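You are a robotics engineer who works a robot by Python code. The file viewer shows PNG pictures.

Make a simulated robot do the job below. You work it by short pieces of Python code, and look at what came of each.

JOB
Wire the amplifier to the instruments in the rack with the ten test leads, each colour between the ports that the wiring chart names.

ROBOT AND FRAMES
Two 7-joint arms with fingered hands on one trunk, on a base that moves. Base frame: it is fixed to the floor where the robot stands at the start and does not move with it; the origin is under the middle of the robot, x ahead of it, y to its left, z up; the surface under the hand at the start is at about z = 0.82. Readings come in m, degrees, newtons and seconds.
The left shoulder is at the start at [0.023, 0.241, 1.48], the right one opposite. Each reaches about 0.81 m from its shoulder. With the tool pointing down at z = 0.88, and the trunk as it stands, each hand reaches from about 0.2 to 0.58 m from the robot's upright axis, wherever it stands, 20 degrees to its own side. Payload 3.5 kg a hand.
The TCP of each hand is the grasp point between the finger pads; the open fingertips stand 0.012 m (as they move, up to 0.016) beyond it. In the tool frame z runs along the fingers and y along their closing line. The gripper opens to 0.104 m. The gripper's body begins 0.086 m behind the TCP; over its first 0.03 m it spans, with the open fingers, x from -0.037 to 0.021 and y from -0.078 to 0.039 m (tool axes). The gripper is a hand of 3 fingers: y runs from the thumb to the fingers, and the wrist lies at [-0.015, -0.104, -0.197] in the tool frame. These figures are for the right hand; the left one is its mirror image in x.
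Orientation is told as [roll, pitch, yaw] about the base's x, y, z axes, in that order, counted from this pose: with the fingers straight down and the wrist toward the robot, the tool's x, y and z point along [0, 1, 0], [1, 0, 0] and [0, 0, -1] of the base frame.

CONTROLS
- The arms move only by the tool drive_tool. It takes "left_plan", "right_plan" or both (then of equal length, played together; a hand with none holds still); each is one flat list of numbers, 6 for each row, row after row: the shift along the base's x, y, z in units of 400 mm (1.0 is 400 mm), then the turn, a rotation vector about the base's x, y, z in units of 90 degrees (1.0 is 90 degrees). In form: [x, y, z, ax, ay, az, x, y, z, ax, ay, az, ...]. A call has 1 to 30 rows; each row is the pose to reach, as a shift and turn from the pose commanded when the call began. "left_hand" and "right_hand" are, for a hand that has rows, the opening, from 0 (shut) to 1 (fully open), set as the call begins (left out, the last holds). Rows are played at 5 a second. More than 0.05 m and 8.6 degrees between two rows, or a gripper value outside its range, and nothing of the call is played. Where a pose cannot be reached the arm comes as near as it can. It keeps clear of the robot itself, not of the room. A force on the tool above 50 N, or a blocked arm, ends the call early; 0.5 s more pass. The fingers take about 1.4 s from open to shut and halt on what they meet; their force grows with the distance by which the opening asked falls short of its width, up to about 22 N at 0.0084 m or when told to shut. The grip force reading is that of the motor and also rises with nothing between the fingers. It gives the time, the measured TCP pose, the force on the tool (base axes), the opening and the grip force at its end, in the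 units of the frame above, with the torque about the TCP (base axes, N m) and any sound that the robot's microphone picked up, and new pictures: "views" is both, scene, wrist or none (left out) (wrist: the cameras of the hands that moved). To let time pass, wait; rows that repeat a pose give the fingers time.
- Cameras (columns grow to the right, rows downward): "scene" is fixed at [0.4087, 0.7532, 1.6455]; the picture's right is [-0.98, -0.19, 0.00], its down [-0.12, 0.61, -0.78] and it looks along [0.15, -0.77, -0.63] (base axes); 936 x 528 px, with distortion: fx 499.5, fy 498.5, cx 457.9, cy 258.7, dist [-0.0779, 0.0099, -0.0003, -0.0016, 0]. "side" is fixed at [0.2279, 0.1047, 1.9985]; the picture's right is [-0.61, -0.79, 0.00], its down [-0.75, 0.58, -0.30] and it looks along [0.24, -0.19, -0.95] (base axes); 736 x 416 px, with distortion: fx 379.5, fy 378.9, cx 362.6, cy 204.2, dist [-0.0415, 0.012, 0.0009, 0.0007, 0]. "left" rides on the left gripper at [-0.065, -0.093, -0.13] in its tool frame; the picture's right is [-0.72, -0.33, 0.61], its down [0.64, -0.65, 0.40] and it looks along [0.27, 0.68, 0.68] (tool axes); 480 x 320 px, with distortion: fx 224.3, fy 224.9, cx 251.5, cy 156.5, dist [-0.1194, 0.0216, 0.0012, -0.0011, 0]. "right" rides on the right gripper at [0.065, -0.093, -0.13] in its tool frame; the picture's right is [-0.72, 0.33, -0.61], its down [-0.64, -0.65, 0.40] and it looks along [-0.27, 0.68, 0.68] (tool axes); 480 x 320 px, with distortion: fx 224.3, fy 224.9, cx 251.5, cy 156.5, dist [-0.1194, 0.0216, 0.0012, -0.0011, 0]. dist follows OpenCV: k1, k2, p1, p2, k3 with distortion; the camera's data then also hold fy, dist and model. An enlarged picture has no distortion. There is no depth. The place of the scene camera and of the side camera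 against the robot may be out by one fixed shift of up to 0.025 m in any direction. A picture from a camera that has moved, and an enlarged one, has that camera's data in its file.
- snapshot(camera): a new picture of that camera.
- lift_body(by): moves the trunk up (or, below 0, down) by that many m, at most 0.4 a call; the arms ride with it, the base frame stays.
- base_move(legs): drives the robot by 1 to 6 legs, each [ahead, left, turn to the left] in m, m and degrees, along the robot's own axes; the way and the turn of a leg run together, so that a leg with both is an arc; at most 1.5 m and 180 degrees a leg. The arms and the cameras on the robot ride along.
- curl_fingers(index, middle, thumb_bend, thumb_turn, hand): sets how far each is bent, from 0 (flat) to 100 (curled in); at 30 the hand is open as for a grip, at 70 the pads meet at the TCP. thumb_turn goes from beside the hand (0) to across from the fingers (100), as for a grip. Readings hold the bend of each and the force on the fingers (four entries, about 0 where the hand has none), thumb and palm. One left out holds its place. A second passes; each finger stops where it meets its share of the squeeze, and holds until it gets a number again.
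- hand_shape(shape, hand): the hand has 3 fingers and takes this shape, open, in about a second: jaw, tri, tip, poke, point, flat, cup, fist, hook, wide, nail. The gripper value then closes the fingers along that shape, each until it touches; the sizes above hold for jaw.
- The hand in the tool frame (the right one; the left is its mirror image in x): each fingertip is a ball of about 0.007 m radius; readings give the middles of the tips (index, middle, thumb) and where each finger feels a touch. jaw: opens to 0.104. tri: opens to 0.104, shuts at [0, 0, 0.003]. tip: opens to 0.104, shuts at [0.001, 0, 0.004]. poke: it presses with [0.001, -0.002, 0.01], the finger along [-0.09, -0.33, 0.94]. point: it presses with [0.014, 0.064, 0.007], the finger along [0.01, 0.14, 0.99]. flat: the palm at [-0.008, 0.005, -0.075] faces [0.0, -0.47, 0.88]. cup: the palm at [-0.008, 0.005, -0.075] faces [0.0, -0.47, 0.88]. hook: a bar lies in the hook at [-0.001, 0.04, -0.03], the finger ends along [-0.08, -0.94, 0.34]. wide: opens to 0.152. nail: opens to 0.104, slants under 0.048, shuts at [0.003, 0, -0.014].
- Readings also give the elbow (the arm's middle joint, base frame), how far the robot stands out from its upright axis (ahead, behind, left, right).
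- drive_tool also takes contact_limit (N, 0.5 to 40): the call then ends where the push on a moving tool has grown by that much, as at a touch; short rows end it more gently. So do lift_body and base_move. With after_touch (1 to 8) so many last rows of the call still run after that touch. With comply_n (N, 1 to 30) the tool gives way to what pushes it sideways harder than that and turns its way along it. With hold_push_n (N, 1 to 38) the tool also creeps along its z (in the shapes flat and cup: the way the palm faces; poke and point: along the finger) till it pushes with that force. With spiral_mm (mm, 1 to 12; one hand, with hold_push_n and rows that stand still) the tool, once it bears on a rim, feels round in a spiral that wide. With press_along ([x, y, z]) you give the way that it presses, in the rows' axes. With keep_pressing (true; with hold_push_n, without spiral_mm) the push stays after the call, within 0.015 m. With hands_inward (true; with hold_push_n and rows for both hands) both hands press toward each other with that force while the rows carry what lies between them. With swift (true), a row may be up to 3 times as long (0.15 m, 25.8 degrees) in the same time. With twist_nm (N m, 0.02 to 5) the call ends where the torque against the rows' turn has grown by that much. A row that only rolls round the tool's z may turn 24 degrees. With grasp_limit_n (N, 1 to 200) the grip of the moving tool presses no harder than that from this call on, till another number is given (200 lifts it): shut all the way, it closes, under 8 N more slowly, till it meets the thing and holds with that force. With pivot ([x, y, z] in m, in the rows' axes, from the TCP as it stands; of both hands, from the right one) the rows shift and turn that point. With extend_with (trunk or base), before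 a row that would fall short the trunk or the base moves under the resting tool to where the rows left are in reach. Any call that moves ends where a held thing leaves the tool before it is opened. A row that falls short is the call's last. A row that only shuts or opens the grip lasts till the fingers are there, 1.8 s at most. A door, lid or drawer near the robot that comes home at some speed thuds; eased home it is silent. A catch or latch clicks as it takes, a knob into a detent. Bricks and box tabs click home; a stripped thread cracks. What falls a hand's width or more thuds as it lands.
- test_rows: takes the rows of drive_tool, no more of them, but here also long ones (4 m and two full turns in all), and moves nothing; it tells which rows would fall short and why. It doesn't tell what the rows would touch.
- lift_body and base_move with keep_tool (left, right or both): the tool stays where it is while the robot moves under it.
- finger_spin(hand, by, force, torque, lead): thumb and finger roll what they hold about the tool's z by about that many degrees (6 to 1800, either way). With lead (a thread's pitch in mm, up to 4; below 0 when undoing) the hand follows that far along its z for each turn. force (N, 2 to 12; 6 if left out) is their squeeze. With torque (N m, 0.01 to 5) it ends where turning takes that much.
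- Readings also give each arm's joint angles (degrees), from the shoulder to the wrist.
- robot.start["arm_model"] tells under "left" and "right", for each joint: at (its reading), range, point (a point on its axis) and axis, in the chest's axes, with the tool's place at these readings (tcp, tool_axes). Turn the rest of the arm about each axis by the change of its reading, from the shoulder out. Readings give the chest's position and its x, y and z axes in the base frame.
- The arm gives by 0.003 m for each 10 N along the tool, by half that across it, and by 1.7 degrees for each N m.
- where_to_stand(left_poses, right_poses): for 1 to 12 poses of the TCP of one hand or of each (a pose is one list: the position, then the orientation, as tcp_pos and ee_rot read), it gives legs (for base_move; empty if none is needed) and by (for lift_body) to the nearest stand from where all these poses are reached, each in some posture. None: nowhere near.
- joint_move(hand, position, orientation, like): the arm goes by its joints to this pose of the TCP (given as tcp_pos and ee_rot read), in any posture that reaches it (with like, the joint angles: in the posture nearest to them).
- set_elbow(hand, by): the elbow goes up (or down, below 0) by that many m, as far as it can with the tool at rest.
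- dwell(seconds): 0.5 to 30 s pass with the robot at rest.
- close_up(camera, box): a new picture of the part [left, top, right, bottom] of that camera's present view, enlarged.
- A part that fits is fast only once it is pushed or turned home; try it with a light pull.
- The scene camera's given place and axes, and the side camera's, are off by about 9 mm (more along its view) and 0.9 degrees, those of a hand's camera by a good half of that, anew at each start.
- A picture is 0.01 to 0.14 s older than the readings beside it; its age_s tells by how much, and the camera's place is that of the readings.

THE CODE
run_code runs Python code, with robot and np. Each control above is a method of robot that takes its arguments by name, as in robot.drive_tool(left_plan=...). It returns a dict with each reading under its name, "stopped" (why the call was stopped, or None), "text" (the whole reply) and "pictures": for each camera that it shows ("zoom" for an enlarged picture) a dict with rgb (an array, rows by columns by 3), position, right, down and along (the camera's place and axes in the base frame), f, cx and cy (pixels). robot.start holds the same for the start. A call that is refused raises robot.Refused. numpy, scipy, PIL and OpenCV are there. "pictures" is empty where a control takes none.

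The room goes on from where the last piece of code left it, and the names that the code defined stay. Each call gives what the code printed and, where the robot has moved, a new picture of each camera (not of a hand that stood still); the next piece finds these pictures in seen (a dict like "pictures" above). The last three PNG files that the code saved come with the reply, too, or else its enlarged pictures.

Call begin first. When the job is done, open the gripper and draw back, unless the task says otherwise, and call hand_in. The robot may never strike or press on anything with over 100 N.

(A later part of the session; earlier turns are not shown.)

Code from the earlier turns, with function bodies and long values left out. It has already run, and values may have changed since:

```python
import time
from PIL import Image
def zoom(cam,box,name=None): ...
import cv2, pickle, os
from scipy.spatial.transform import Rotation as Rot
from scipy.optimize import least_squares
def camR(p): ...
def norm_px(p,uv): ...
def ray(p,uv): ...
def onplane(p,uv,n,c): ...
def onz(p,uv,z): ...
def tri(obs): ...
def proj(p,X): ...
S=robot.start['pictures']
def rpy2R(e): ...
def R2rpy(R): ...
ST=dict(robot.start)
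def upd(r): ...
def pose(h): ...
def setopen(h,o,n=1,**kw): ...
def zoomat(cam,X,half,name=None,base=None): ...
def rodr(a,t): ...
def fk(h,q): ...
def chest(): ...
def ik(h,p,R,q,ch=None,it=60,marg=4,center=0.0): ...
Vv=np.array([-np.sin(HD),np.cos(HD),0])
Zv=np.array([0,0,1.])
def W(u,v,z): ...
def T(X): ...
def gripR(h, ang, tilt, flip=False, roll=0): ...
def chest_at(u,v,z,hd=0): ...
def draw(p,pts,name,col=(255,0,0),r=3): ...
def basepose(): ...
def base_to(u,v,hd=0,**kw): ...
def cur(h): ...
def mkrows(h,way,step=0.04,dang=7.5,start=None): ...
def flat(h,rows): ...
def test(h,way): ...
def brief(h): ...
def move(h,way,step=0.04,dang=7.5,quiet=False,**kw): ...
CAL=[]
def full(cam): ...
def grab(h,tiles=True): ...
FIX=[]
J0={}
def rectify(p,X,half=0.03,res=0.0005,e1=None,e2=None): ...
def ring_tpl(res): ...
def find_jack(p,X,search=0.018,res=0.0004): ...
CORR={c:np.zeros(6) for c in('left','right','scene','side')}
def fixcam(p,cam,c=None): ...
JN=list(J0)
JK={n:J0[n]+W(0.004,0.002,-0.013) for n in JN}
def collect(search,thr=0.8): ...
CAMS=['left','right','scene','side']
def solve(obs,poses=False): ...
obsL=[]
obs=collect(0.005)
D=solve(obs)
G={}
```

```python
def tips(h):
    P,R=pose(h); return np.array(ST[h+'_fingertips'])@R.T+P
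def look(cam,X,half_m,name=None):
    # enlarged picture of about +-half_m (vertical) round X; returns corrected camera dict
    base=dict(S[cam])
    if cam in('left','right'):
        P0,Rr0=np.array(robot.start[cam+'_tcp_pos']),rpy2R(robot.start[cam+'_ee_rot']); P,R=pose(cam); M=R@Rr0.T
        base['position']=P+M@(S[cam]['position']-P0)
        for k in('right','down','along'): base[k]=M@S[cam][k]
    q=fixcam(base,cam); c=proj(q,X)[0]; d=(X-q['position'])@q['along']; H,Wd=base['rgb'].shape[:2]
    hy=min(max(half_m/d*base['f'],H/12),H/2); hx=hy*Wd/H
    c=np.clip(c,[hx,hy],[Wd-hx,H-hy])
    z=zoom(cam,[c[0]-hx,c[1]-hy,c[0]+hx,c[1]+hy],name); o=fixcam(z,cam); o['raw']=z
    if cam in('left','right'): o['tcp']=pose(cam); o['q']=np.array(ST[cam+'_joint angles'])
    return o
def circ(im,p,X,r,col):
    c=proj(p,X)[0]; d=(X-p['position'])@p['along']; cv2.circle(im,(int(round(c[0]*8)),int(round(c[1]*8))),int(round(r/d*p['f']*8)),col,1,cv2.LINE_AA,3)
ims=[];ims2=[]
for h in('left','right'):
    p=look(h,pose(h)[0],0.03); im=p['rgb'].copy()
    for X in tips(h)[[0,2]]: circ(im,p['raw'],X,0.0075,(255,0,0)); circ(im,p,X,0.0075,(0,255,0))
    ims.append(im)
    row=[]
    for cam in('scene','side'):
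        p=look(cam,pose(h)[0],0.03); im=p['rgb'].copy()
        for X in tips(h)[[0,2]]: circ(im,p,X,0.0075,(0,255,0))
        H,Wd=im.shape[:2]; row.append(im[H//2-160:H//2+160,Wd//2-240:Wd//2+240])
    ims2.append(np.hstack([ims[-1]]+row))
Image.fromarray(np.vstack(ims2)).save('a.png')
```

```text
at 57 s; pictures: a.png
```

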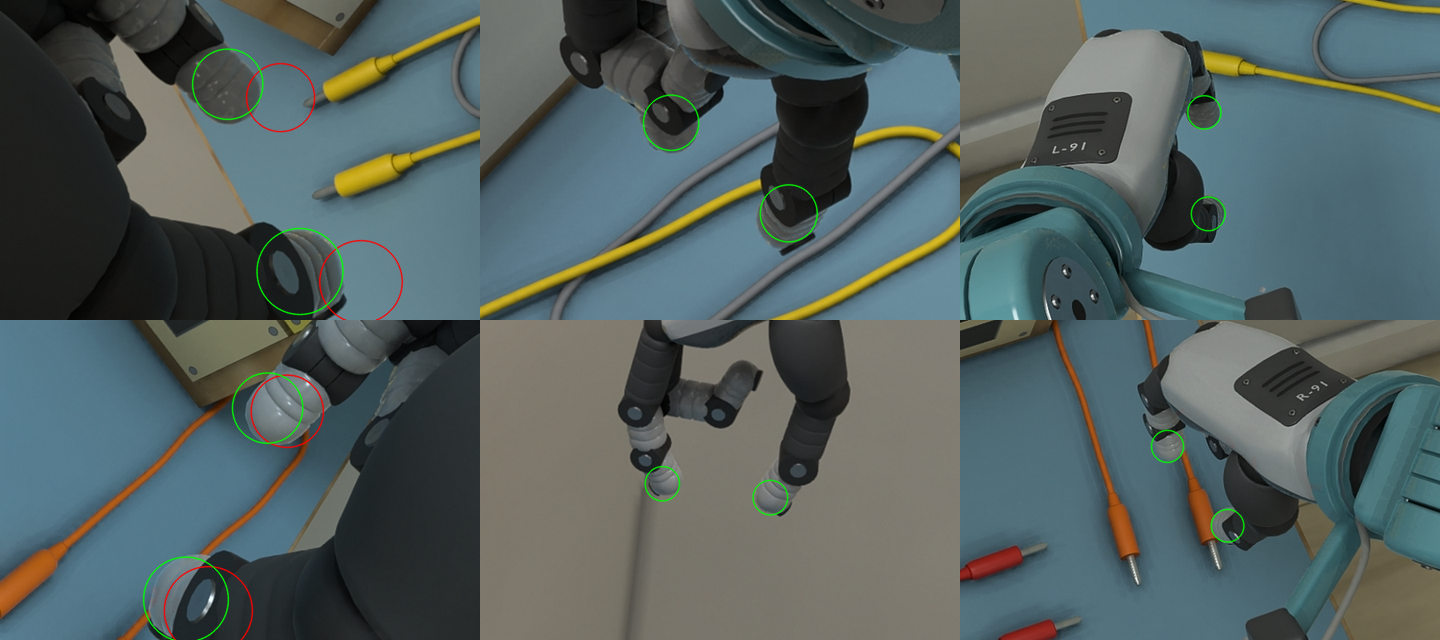

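```python
TIPOBS=[]
for h,uvs in (('left',[(229,91),(302,273)]),('right',[(281,91),(192,277)])):
    p=look(h,pose(h)[0],0.03)
    for X,uv in zip(tips(h)[[0,2]],uvs): TIPOBS.append((p['raw'],h,X,np.array(uv,float)))
ROWS=[['+15','S0','-15','V+','A0','V-','OUT','RET'],['GOUT','GGND'],['IN','AGND','TEST','REF'],['AMP','COM'],['A','B'],['CH1','SGND']]
def solve2(obs,extra):
    zs={}
    for z,n,uv,s in obs: zs.setdefault(id(z),(z,[],[])); zs[id(z)][1].append(JN.index(n)); zs[id(z)][2].append(uv)
    ks=sorted({z.get('k') for z,_,_ in zs.values() if z.get('k') is not None})
    ri=[[n in r for r in ROWS].index(True) for n in JN]
    def jx(x):
        hd=x[24];U=np.array([np.cos(hd),np.sin(hd),0]);V=np.array([-np.sin(hd),np.cos(hd),0])
        return x[25]*U+x[26:46,None]*V+x[46:52][ri][:,None]*Zv
    def res(x,det=False):
        X=jx(x); out=[]; PP=x[52:].reshape(-1,6)
        for z,ii,uv in zs.values():
            k=CAMS.index(z['cam']); c=x[6*k:6*k+6]
            if z.get('k') is not None: c=c+PP[ks.index(z['k'])]
            q=fixcam(z,z['cam'],c); d=(X[ii]-q['position'])@q['along']
            out.append(((proj(q,X[ii])-np.array(uv))/z['f']*d[:,None]*1000/0.2).ravel())
        ex=[]
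        for z,cam,Xe,uv in extra:
            k=CAMS.index(cam); q=fixcam(z,cam,x[6*k:6*k+6]); ex.append((proj(q,Xe)[0]-uv)/z['f']*((Xe-q['position'])@q['along'])*1000/0.7)
        if det: return np.concatenate(out)*0.2,np.array(ex)*0.7,PP
        pr=[x[6*k:6*k+6]/(np.array([.005]*3+[.005]*3)*(1 if k<2 else 3)) for k in range(4)]
        return np.concatenate(out+ex+pr+[(PP/np.array([.0006]*3+[.002]*3)).ravel()])
    hd=np.radians(-19.5);U=np.array([np.cos(hd),np.sin(hd),0]);V=np.array([-np.sin(hd),np.cos(hd),0])
    x0=np.concatenate([CORR[c] for c in CAMS]+[[hd,JK['V-']@U],[JK[n]@V for n in JN],[JK[r[0]][2] for r in ROWS],np.zeros(6*len(ks))])
    s=least_squares(res,x0,loss='soft_l1',f_scale=3,x_scale=0.001,max_nfev=15)
    for k,c in enumerate(CAMS): CORR[c]=s.x[6*k:6*k+6]
    for n,X in zip(JN,jx(s.x)): JK[n]=X
    return s.x,res(s.x,True)
x,(e,ex,PP)=solve2(obs,TIPOBS)
HD=x[24]; UP=x[25]; Uv=np.array([np.cos(HD),np.sin(HD),0]);Vv=np.array([-np.sin(HD),np.cos(HD),0])
print(np.degrees(HD),UP,e.std(),ex,PP[:,:3].std(0)*1000,np.degrees(PP[:,3:].std(0)))
for c in CAMS: print(c,(CORR[c][:3]*1000).round(1),np.degrees(CORR[c][3:]).round(2))
for n in JN: print(n,T(JK[n])[1:].round(4),end='; ')
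def topview(p,u,v,hu,hv,res=0.001,z=0.826,grid=0.05):
    im=rectify(p,W(u,v,z),(hv,hu),res,e1=-Vv,e2=-Uv).copy(); H,Wd=im.shape[:2]
    if grid:
        for g in np.arange(np.ceil((u-hu)/grid)*grid,u+hu,grid):
            y=int(round((H-1)/2-(g-u)/res)); cv2.line(im,(0,y),(8,y),(255,255,255),1); cv2.putText(im,'%.2f'%g,(10,y+4),0,0.35,(255,255,255),1,cv2.LINE_AA)
        for g in np.arange(np.ceil((v-hv)/grid)*grid,v+hv,grid):
            xx=int(round((Wd-1)/2-(g-v)/res)); cv2.line(im,(xx,H-8),(xx,H),(255,255,255),1); cv2.putText(im,'%.2f'%g,(xx-14,H-11),0,0.35,(255,255,255),1,cv2.LINE_AA)
    return im
def mosaic(cam,name='a.png',u=0.5,v=0.13,hu=0.23,hv=0.55,res=0.0008):
    zs=[look(cam,W(u,vv,0.826),0.22) for vv in (v+0.36,v,v-0.36)]
    ims=[topview(z,u,v,hu,hv,res) for z in zs]; Wd=ims[0].shape[1]; im=ims[1].copy()
    for k,sl in((0,slice(0,Wd//3)),(2,slice(2*Wd//3,Wd))):
        ok=(ims[k][:,sl]!=128).any(-1); im[:,sl][ok]=ims[k][:,sl][ok]
    if name: Image.fromarray(im).save(name)
    return im
mosaic('side');
```

```text
-19.434940281693347 0.658063832257106 0.044689600719635875 [[ 0.1915 -0.9289]
 [ 0.3659  0.4625]
 [-0.8859 -0.901 ]
 [ 1.0663  0.3516]] [0.3547 0.3829 0.3142] [0.0577 0.0506 0.043 ]
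left [9.6 4.1 6.5] [0.37 0.34 0.08]
right [ 1.8  0.6 -4.8] [ 0.08  0.06 -0.14]
scene [13.1 16.8 -3.5] [0.45 0.38 0.01]
side [ 1.4 10.9 20. ] [-0.17 -0.15  0.62]
+15 [0.4267 0.8626]; S0 [0.3848 0.8626]; -15 [0.3427 0.8626]; GOUT [0.3848 0.9827]; GGND [0.3428 0.9827]; V+ [0.2727 0.8626]; A0 [0.2307 0.8626]; V- [0.1887 0.8626]; IN [0.2727 0.9387]; AGND [0.2307 0.9387]; TEST [0.0425 0.9387]; REF [0.0005 0.9387]; OUT [0.0425 0.8626]; RET [0.0005 0.8626]; AMP [-0.0695  0.9247]; COM [-0.1115  0.9247]; A [-0.0695  0.8546]; B [-0.1115  0.8546]; CH1 [-0.0695  0.9967]; SGND [-0.1115  0.9967];
at 57 s; pictures: a.png
```

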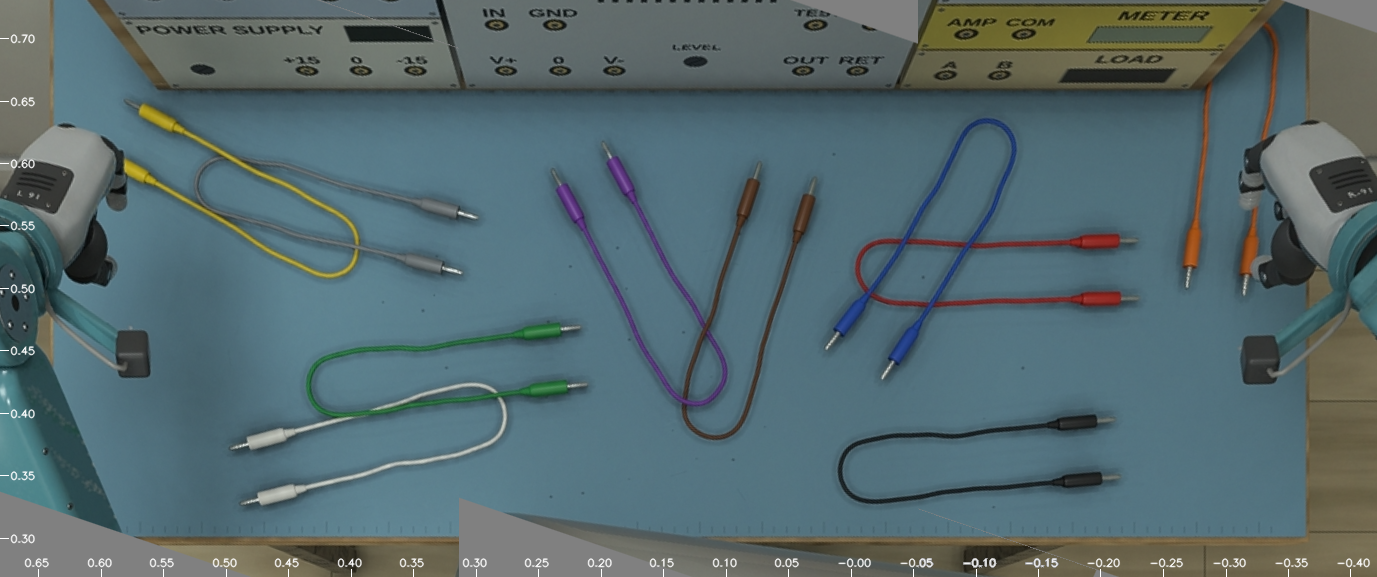

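```python
pickle.dump((CORR,JK,HD,UP),open('geo.pkl','wb'))
print(basepose(),T(chest()[0]))
t0=time.time()
for u,v in ((0.4,-0.15),(0.4,0.05),(0.4,0.2),(0.53,-0.25),(0.53,-0.05),(0.53,0.1)):
    s=''
    for sg in(-1,1):
        q=ik('right',W(u,v,0.83),gripR('right',-30,25),[30,40,-20,100,40,-60,-30],center=0.3)[0]; last=None
        for a in np.arange(-30,sg*260,sg*10):
            q,e,pts=ik('right',W(u,v,0.83),gripR('right',a,25),q,center=0.3,it=40)
            if e>0.003: break
            last=(a,q.round().astype(int))
        s+=str(last)
    print(u,v,s)
print(time.time()-t0)
```

```text
[0.0894 0.1415 1.2349] [0.1167 0.1411 1.282 ]
0.4 -0.15 (np.int64(-180), array([   9,  -17,    8,   98,  -62, -111,   60]))(np.int64(250), array([  73,   41, -130,  123, -158,  100,  -61]))
0.4 0.05 (np.int64(-140), array([   3,  -19,  -33,   90,  -60, -111,   63]))(np.int64(130), array([  60,   18,  -91,   76,   94, -100, -167]))
0.4 0.2 (np.int64(-100), array([  17,  -19,  -67,   74,  -39, -107,   62]))(np.int64(120), array([  57,   -7,  -83,   50,   91,  -98, -160]))
0.53 -0.25 (np.int64(-220), array([  63,    8,   47,   11,  -64, -103,  107]))(np.int64(50), array([  46,   42,  -39,   36,   93,  -98, -166]))
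0.53 -0.05 (np.int64(-180), array([  41,  -19,    6,   48,  -54, -111,   86]))(np.int64(80), array([  54,   27,  -62,   50,   95,  -97, -161]))
0.53 0.1 (np.int64(-150), array([  60,  -19,  -88,   30,   37, -105,  107]))(np.int64(90), array([  60,    1,  -64,   31,   88,  -97, -163]))
5.898703098297119
at 57 s; pictures: none, as the robot has not moved
```

```python
print(T(ST['right_elbow']))
r=upd(robot.set_elbow(hand='right',by=-0.15)); print(brief('right'),T(ST['right_elbow']))
r=move('right',[(W(0.43,-0.2,0.93),gripR('right',-87,25)),(W(0.392,-0.18,0.875),None)])
a=look('right',W(0.392,-0.18,0.826),0.035); b=look('side',W(0.37,-0.18,0.826),0.04); c=look('scene',W(0.37,-0.18,0.826),0.04)
Image.fromarray(np.hstack([topview(p,0.37,-0.18,0.045,0.045,0.0002,grid=0.01) for p in(a,b,c)])).save('a.png')
Image.fromarray(a['rgb']).save('b.png')
```

```text
[ 0.1605 -0.3988  1.3201]
right uvz [ 0.4834 -0.2416  1.0208] F [ 0.2 -1.  -0.3] open 0.0312 ff 0.1 q [ 133   99 -138  131   57  -56   31] [ 0.1408 -0.4009  1.2421]
right uvz [ 0.3942 -0.1801  0.8764] F [0.  0.  0.7] open 0.0312 ff 0.1 q [  72   64 -128  138   -2  -89   90] err 0.0026 0.1
at 61 s; pictures: scene, right, side, a.png, b.png
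```

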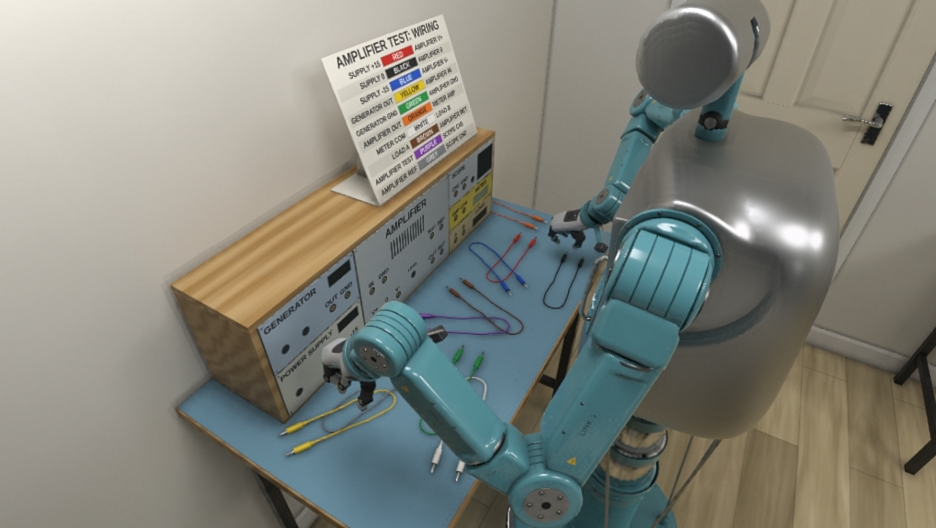

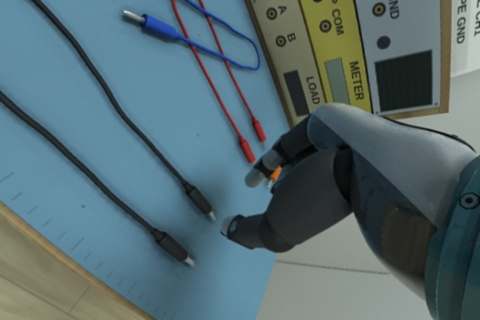

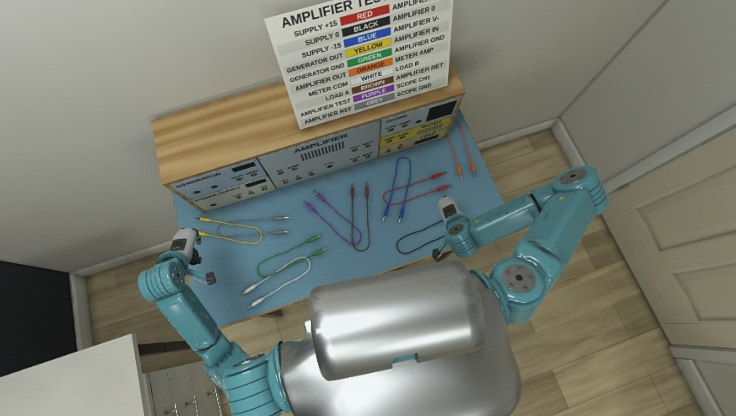

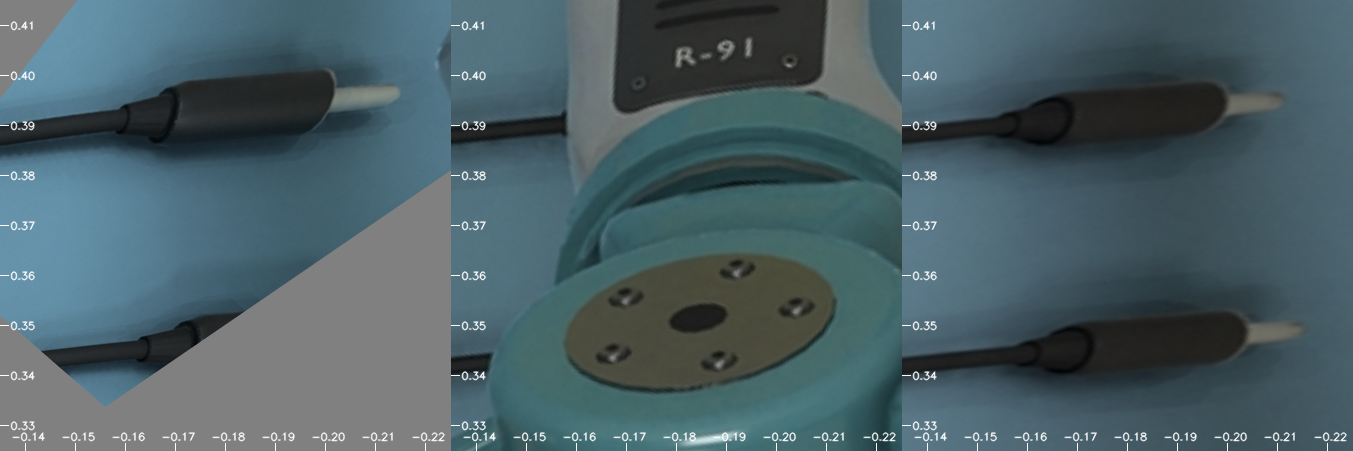

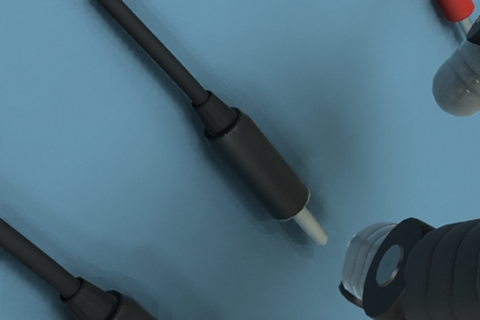

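```python
def jpath(h,q1,n=8):
    q0=np.array(ST[h+'_joint angles']); cp,cR=chest()
    for s in np.linspace(0,1,n):
        P,Q,pts,_=fk(h,q0+(q1-q0)*s); print('  tcp',T(cR@P+cp).round(2),'wrist',T(cR@pts[5]+cp).round(2),'elbow',T(cR@pts[3]+cp).round(2))
r=move('right',[(W(0.42,-0.2,0.93),None),(W(0.46,-0.22,1.0),gripR('right',-60,15))])
q1,e,_=ik('right',W(0.46,-0.22,1.0),gripR('right',-60,15),[10,25,10,120,30,-90,-10],center=0.0); print(q1.round(),e)
jpath('right',q1)
```

```text
right uvz [ 0.4601 -0.2189  0.9996] F [ 0.9 -0.4 -0.2] open 0.0312 ff 0.0 q [  92   97 -108  137   46  -44   22] err 0.0012 0.3
[ -6.  32.  24. 137.  45. -91. -23.] 8.942658908040278e-06
  tcp [ 0.46 -0.22  1.  ] wrist [ 0.35 -0.24  1.19] elbow [ 0.14 -0.4   1.27]
  tcp [ 0.49 -0.19  1.02] wrist [ 0.38 -0.2   1.21] elbow [ 0.18 -0.4   1.27]
  tcp [ 0.52 -0.14  1.04] wrist [ 0.39 -0.17  1.22] elbow [ 0.23 -0.39  1.24]
  tcp [ 0.53 -0.1   1.05] wrist [ 0.4  -0.14  1.23] elbow [ 0.25 -0.37  1.2 ]
  tcp [ 0.54 -0.09  1.07] wrist [ 0.4  -0.13  1.24] elbow [ 0.25 -0.35  1.15]
  tcp [ 0.53 -0.1   1.06] wrist [ 0.4  -0.15  1.24] elbow [ 0.23 -0.33  1.1 ]
  tcp [ 0.51 -0.15  1.04] wrist [ 0.39 -0.19  1.22] elbow [ 0.19 -0.3   1.06]
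  tcp [ 0.46 -0.22  1.  ] wrist [ 0.35 -0.24  1.19] elbow [ 0.13 -0.27  1.03]
at 63 s; pictures: scene, right, side
```

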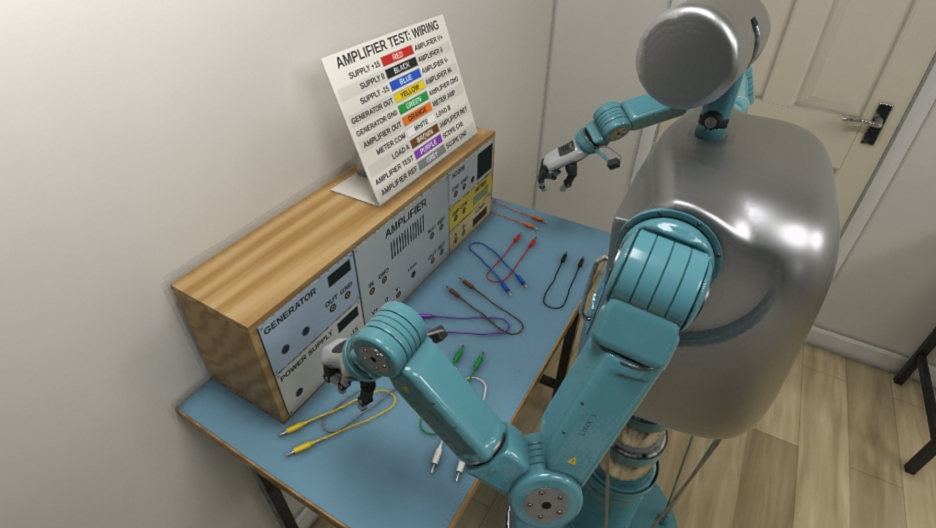

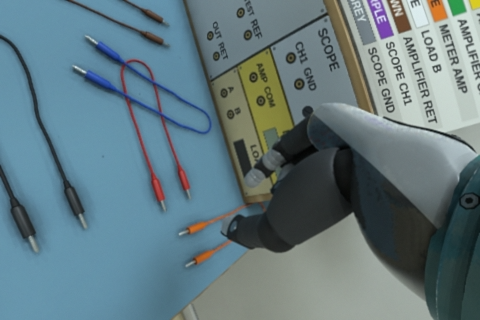

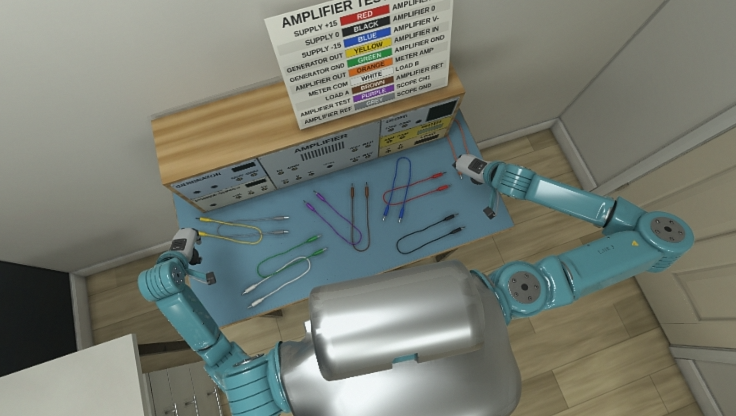

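```python
def jmove(h,p,R,like):
    r=upd(robot.joint_move(hand=h,position=[float(x) for x in p],orientation=[float(x) for x in R2rpy(R)],like=[float(x) for x in like])); print(brief(h),r['stopped']); return r
jmove('right',W(0.46,-0.22,1.0),gripR('right',-60,15),q1)
r=upd(robot.lift_body(by=0.06)); print(T(chest()[0]),brief('right'))
def settle(h,p,R=None,tol=0.0008,n=2,**kw):
    for i in range(n):
        if np.linalg.norm(pose(h)[0]-p)<tol: break
        r=move(h,[(p,R)],quiet=True,**kw)
        if r['stopped']: break
r=move('right',[(W(0.44,-0.18,0.9),gripR('right',-87,25)),(W(0.44,-0.18,0.85),None)])
r=move('right',[(W(0.44,-0.18,0.815),None)],step=0.002,contact_limit=2.0); print(r['text']); print(T(tips('right')))
```

```text
right uvz [ 0.46   -0.2185  0.9998] F [ 0.3  1.  -0.7] open 0.0312 ff 0.0 q [ -7  34  24 137  46 -90 -21] None
[0.1076 0.1405 1.34  ] right uvz [ 0.4595 -0.2205  1.0576] F [-0.8  0.8  0.8] open 0.0312 ff 0.1 q [-14  50  19 135  49 -76  -9]
right uvz [ 0.4396 -0.1782  0.8517] F [ 0.7  0.4 -0.1] open 0.0312 ff 0.1 q [-16  21 -12 115 -19 -62  16] err 0.0025 0.4
STOPPED stopped in row 12 (right hand): the force on the tool changed by as much as was asked; the commanded pose now lies on the row's line, as far along as the tool got
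right uvz [ 0.44   -0.1816  0.832 ] F [0.5 0.5 0.7] open 0.0313 ff 0.1 q [-16  20 -12 110 -20 -58  18] err 0.0171 0.1
t: 73.3
left_tcp_pos: [0.6362, 0.338, 1.0592]
left_ee_rot: [5.2, 0.0, -28.3]
left_force: [-0.4, 0.7, 0.7]
left_ft_torque: [0.01, 0.02, 0.0]
left_opening: 0.0286
left_finger_force: 0.0
left_shape: tip
left_bend: [58.0, 93.0, 59.0, 100.0]
left_finger forces: [0.0, 0.0, 0.0, 0.1, 0.0, 0.0]
left_fingertips: [[0.0001, 0.0224, 0.0042], [0.0093, -0.0038, -0.0473], [0.0001, -0.0245, 0.0031]]
left_joint angles: [4.0, 38.5, 14.5, 124.9, 41.3, -89.7, 0.2]
left_elbow: [0.3321, 0.491, 1.1076]
right_tcp_pos: [0.3545, -0.3177, 0.832]
right_ee_rot: [-24.7, 0.1, -16.4]
right_force: [0.6, 0.3, 0.7]
right_ft_torque: [-0.01, -0.06, -0.01]
right_opening: 0.0313
right_finger_force: 0.1
right_shape: tip
right_bend: [57.0, 93.0, 58.0, 100.0]
right_finger forces: [0.6, 0.0, 0.0, 0.0, 0.0, 0.0]
right_fingertips: [[0.0003, 0.023, 0.0045], [-0.0097, -0.0028, -0.0463], [0.0, -0.0228, 0.0029]]
right_touch: [[0.0033, 0.0244, 0.0122], -, -]
right_joint angles: [-16.1, 19.9, -11.7, 110.3, -19.9, -58.4, 17.6]
right_elbow: [-0.0011, -0.2103, 1.0603]
right joints allow a turn about the tool's z of: [30.0, -250.0]
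trunk travel left (down, up): [-0.434, 0.32]
robot x, y, heading: [0.1314, 0.1037, -18.2]
stands out: [0.452, 0.24, 0.504, 0.402]
chest position: [0.147, 0.098, 1.3398]
chest axes: [[0.9484, -0.3137, -0.0455], [0.314, 0.9494, -0.0001], [0.0432, -0.0141, 0.999]]
stopped in row 12 (right hand): the force on the tool changed by as much as was asked; the commanded pose now lies on the row's line, as far along as the tool got
[[ 0.4631 -0.182   0.8277]
 [ 0.4367 -0.1713  0.8781]
 [ 0.4173 -0.1841  0.8294]]
at 73 s; pictures: scene, right, left, side
```

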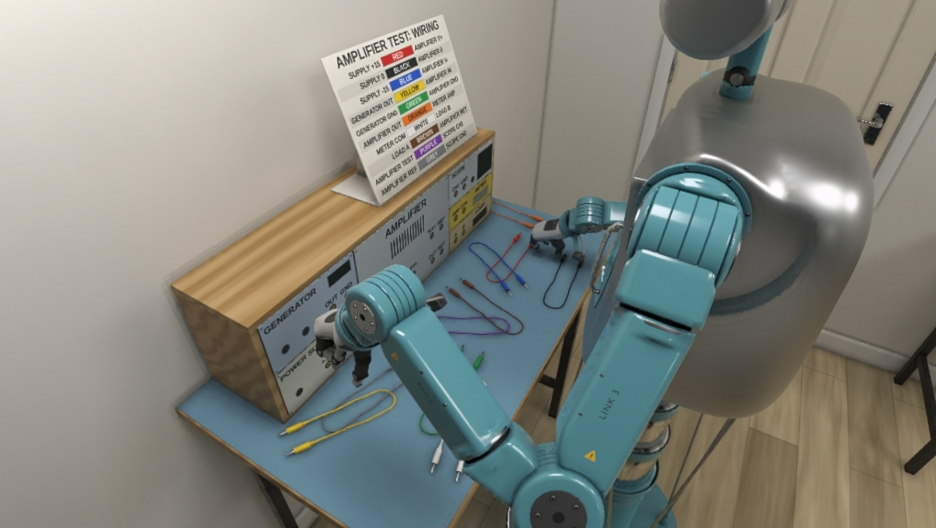

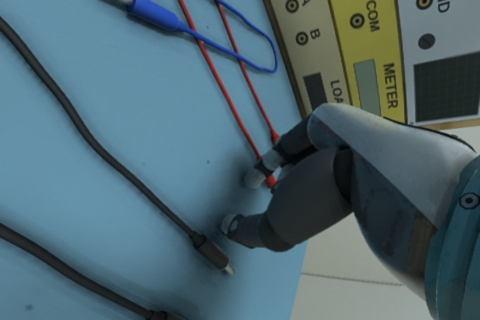

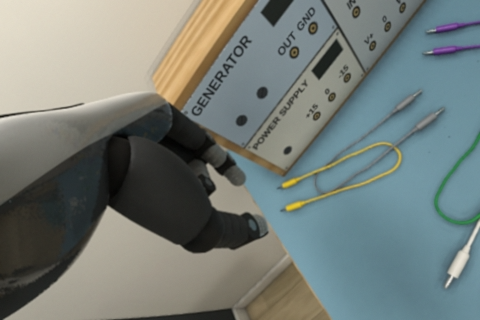

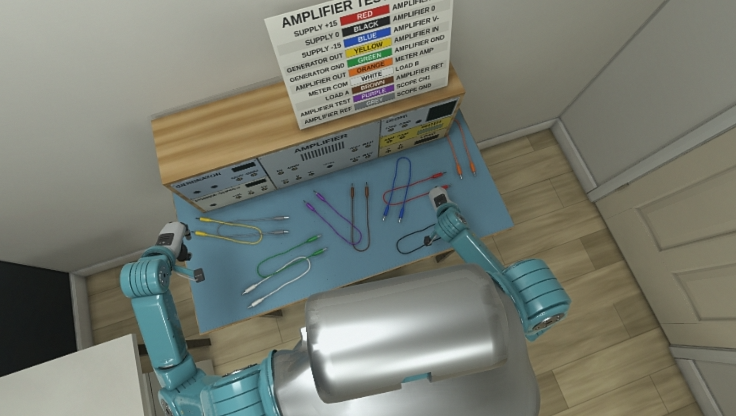

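```python
CMD={}
def cur(h):
    p,R=pose(h)
    if h in CMD and np.linalg.norm(CMD[h][0]-p)<0.012 and np.linalg.norm(Rot.from_matrix(CMD[h][1]@R.T).as_rotvec())<0.06: return CMD[h]
    CMD[h]=(p,R); return p,R
def move(h,way,step=0.035,dang=7.0,quiet=False,hold=1,**kw):
    rows=mkrows(h,way,step,dang); goal=rows[-1]; rows+= [goal]*hold
    while rows:
        n=min(len(rows),28)
        while n>1 and np.linalg.norm(Rot.from_matrix(rows[n-1][1]@cur(h)[1].T).as_rotvec())>2.6: n-=1
        st=cur(h)
        r=upd(robot.drive_tool(**{h+'_plan':flat(h,rows[:n])},**kw)); last=rows[n-1]; done=rows[:n]; rows=rows[n:]
        if r['stopped']:
            if not quiet or 'as much as was asked' not in r['stopped']: print('STOPPED',r['stopped'][:160])
            P=pose(h)[0]; best=None; prev=st
            for nx in done:
                d=nx[0]-prev[0]; s=np.clip((P-prev[0])@d/(d@d),0,1) if d@d>1e-12 else 1.; X=prev[0]+s*d
                if best is None or np.linalg.norm(X-P)<best[0]: best=(np.linalg.norm(X-P),X,nx[1])
                prev=nx
            CMD[h]=(best[1],best[2]); break
        CMD[h]=last
        if 'hold_push_n' in kw or 'comply_n' in kw: CMD.pop(h)
        elif np.linalg.norm(pose(h)[0]-last[0])>0.01: print('SHORT',r['text'][-400:]); CMD.pop(h); break
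    p,R=pose(h); e=p-goal[0]; ea=np.degrees(np.linalg.norm(Rot.from_matrix(R@goal[1].T).as_rotvec()))
    r['err']=(np.linalg.norm(e),ea)
    for k in r:
        if 'sound' in k or 'hear' in k: print(k,r[k])
    if not quiet: print(brief(h),'err',(T(e)*1000).round(1),'%.1f'%ea)
    return r
def tdir(a): return np.cos(np.radians(a))*Uv+np.sin(np.radians(a))*Vv
def fing(h): print('  open',ST[h+'_opening'],'ff',ST[h+'_finger_force'],ST[h+'_finger forces'],'tips',ST[h+'_fingertips'],'touch',ST.get(h+'_touch'))
h='right'
move(h,[(W(0.44,-0.18,0.86),None)])
setopen(h,0.24)
G=W(0.3933,-0.180,0.8328)-tdir(-85.5)*0.0015
move(h,[(G+Zv*0.03,gripR(h,-85.5,25)),(G+Zv*0.006,None)])
move(h,[(G,None)],step=0.003,contact_limit=3)
a=look(h,G,0.03)
r=setopen(h,0.0,grasp_limit_n=12); fing(h); print(brief(h))
b=look(h,G,0.03)
move(h,[(G+Zv*0.04,None)],step=0.008); fing(h)
c=look(h,G+Zv*0.04,0.03)
Image.fromarray(np.hstack([a['rgb'],b['rgb'],c['rgb']])).save('a.png')
look('scene',G+Zv*0.04,0.03,'b.png');
```

```text
right uvz [ 0.4399 -0.1792  0.8596] F [0.2 0.2 0.2] open 0.0305 ff 0.1 q [-16  21 -11 116 -18 -63  15] err [-0.1  0.8 -0.4] 0.0
right uvz [ 0.3938 -0.1778  0.8379] F [ 0.2 -0.5 -0.7] open 0.0228 ff 0.0 q [-26  20 -11 117 -23 -56  19] err [ 0.6  0.7 -0.9] 0.4
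right uvz [ 0.3942 -0.1774  0.8326] F [-0.7 -0.7  0.5] open 0.0228 ff 0.0 q [-26  20 -11 116 -24 -56  19] err [ 1.   1.2 -0.2] 0.3
  open 0.0008 ff 12.4 [12.3, 0.0, 0.0, 0.0, 10.6, 0.0] tips [[0.0022, 0.008, 0.0049], [-0.0092, -0.0031, -0.0519], [-0.0008, -0.008, 0.0029]] touch [[0.0031, 0.0037, 0.0065], None, [0.0006, -0.0051, 0.0047]]
right uvz [ 0.3939 -0.1785  0.8344] F [-0.1 -1.2  3. ] open 0.0008 ff 12.4 q [-26  20 -11 116 -24 -56  19]
right uvz [ 0.393  -0.177   0.8746] F [0.6 0.3 0.8] open 0.0016 ff 11.7 q [-26  22 -10 125 -20 -63  16] err [-0.2  1.5  1.8] 0.2
  open 0.0016 ff 11.7 [11.3, 0.1, 0.0, 0.0, 11.4, 0.1] tips [[0.0009, 0.007, 0.0043], [-0.009, -0.0017, -0.0583], [-0.0004, -0.0099, 0.0029]] touch [[0.0012, 0.0032, 0.0053], None, [0.0014, -0.0046, 0.0049]]
at 80 s; pictures: scene, right, side, a.png, b.png
```

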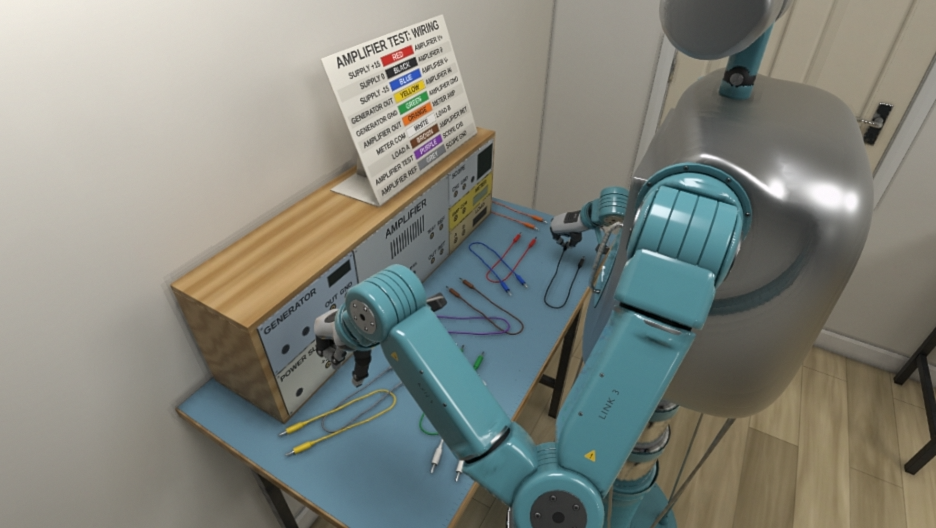

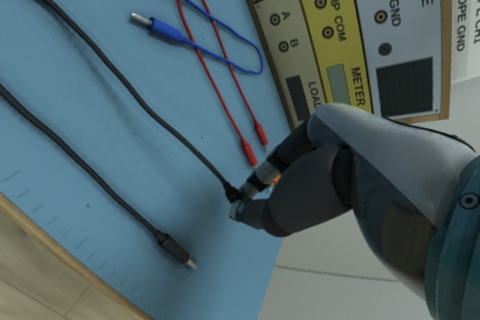

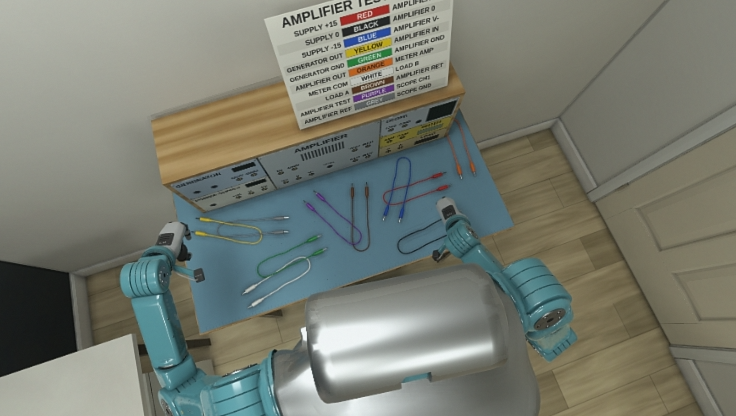

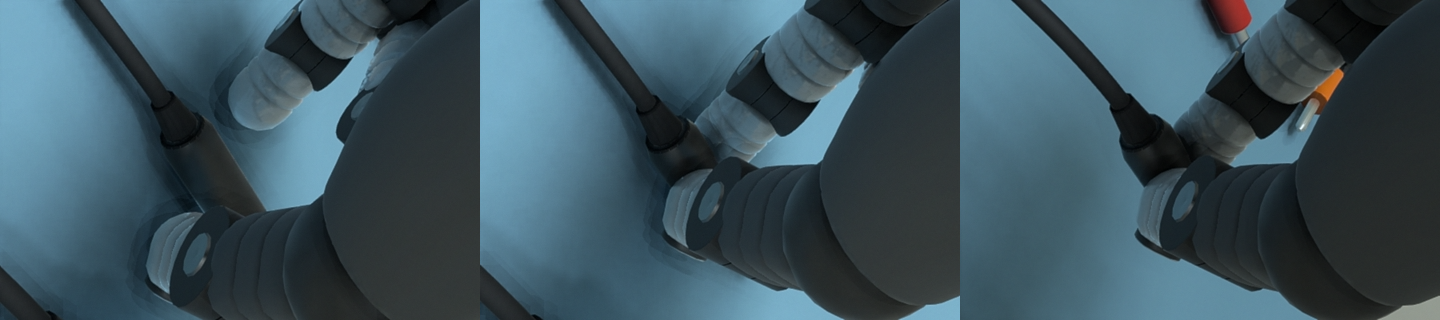

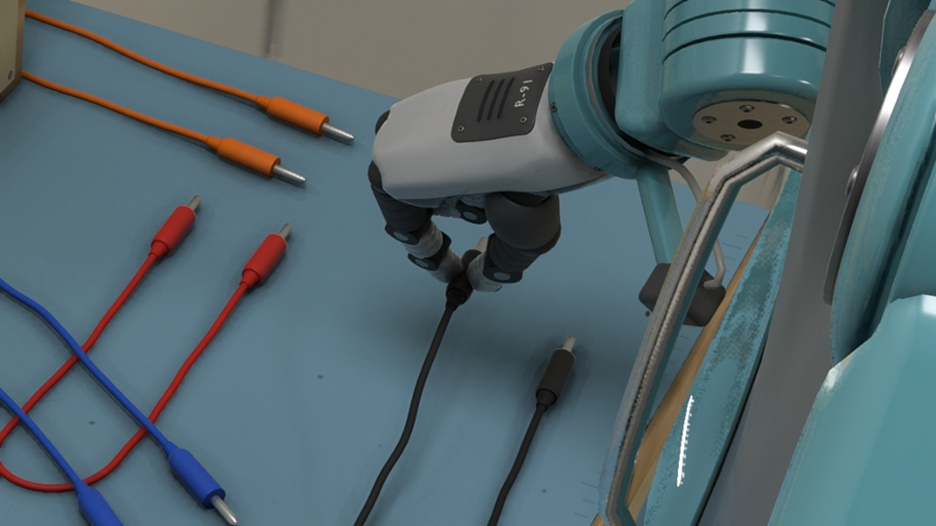

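```python
def camof(h,P,R):
    base=dict(S[h]); P0,Rr0=np.array(robot.start[h+'_tcp_pos']),rpy2R(robot.start[h+'_ee_rot']); M=R@Rr0.T
    base['position']=P+M@(S[h]['position']-P0)
    for k in('right','down','along'): base[k]=M@S[h][k]
    return fixcam(base,h)
h='right'
setopen(h,0.0,grasp_limit_n=200); fing(h)
move(h,[(W(0.40,-0.15,0.92),None),(W(0.43,-0.08,0.93),gripR(h,0,25))]); fing(h)
move('left',[(W(0.5,0.4,1.02),gripR('left',30,15)),(W(0.5,0.12,0.95),gripR('left',10,25))])
X=pose(h)[0]
print(proj(camof('left',*pose('left')),X))
a=look('left',X,0.03,'a.png');b=look('side',X,0.03,'b.png');c=look('scene',X,0.03,'c.png')
```

```text
open 0.0004 ff 21.8 [0.0, 0.1, 0.0, 0.1, 0.0, 0.0] tips [[0.0026, 0.0029, 0.0021], [-0.009, -0.0017, -0.0583], [-0.0011, -0.0046, 0.0005]] touch [[0.0012, 0.0032, 0.0053], None, [0.0014, -0.0046, 0.0049]]
right uvz [ 0.4301 -0.0786  0.9314] F [-0.3  0.6 -0.1] open 0.0003 ff 22.1 q [  9  67 -44 123  63 -32 -57] err [0.1 1.4 1.4] 0.5
  open 0.0003 ff 22.1 [0.0, 0.0, 0.1, 0.0, 0.0, 0.0] tips [[0.0026, 0.0029, 0.0021], [-0.009, -0.0017, -0.0583], [-0.0011, -0.0046, 0.0005]] touch [[0.0012, 0.0032, 0.0053], None, [0.0014, -0.0046, 0.0049]]
left uvz [0.5024 0.1183 0.9511] F [ 0.4  0.3 -0.2] open 0.0286 ff 0.1 q [ 24  11 -50 106  22 -66 -34] err [ 2.4 -1.7  1.1] 0.2
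[[243.5064   9.8362]]
at 88 s; pictures: scene, right, left, side, a.png, b.png, c.png
```

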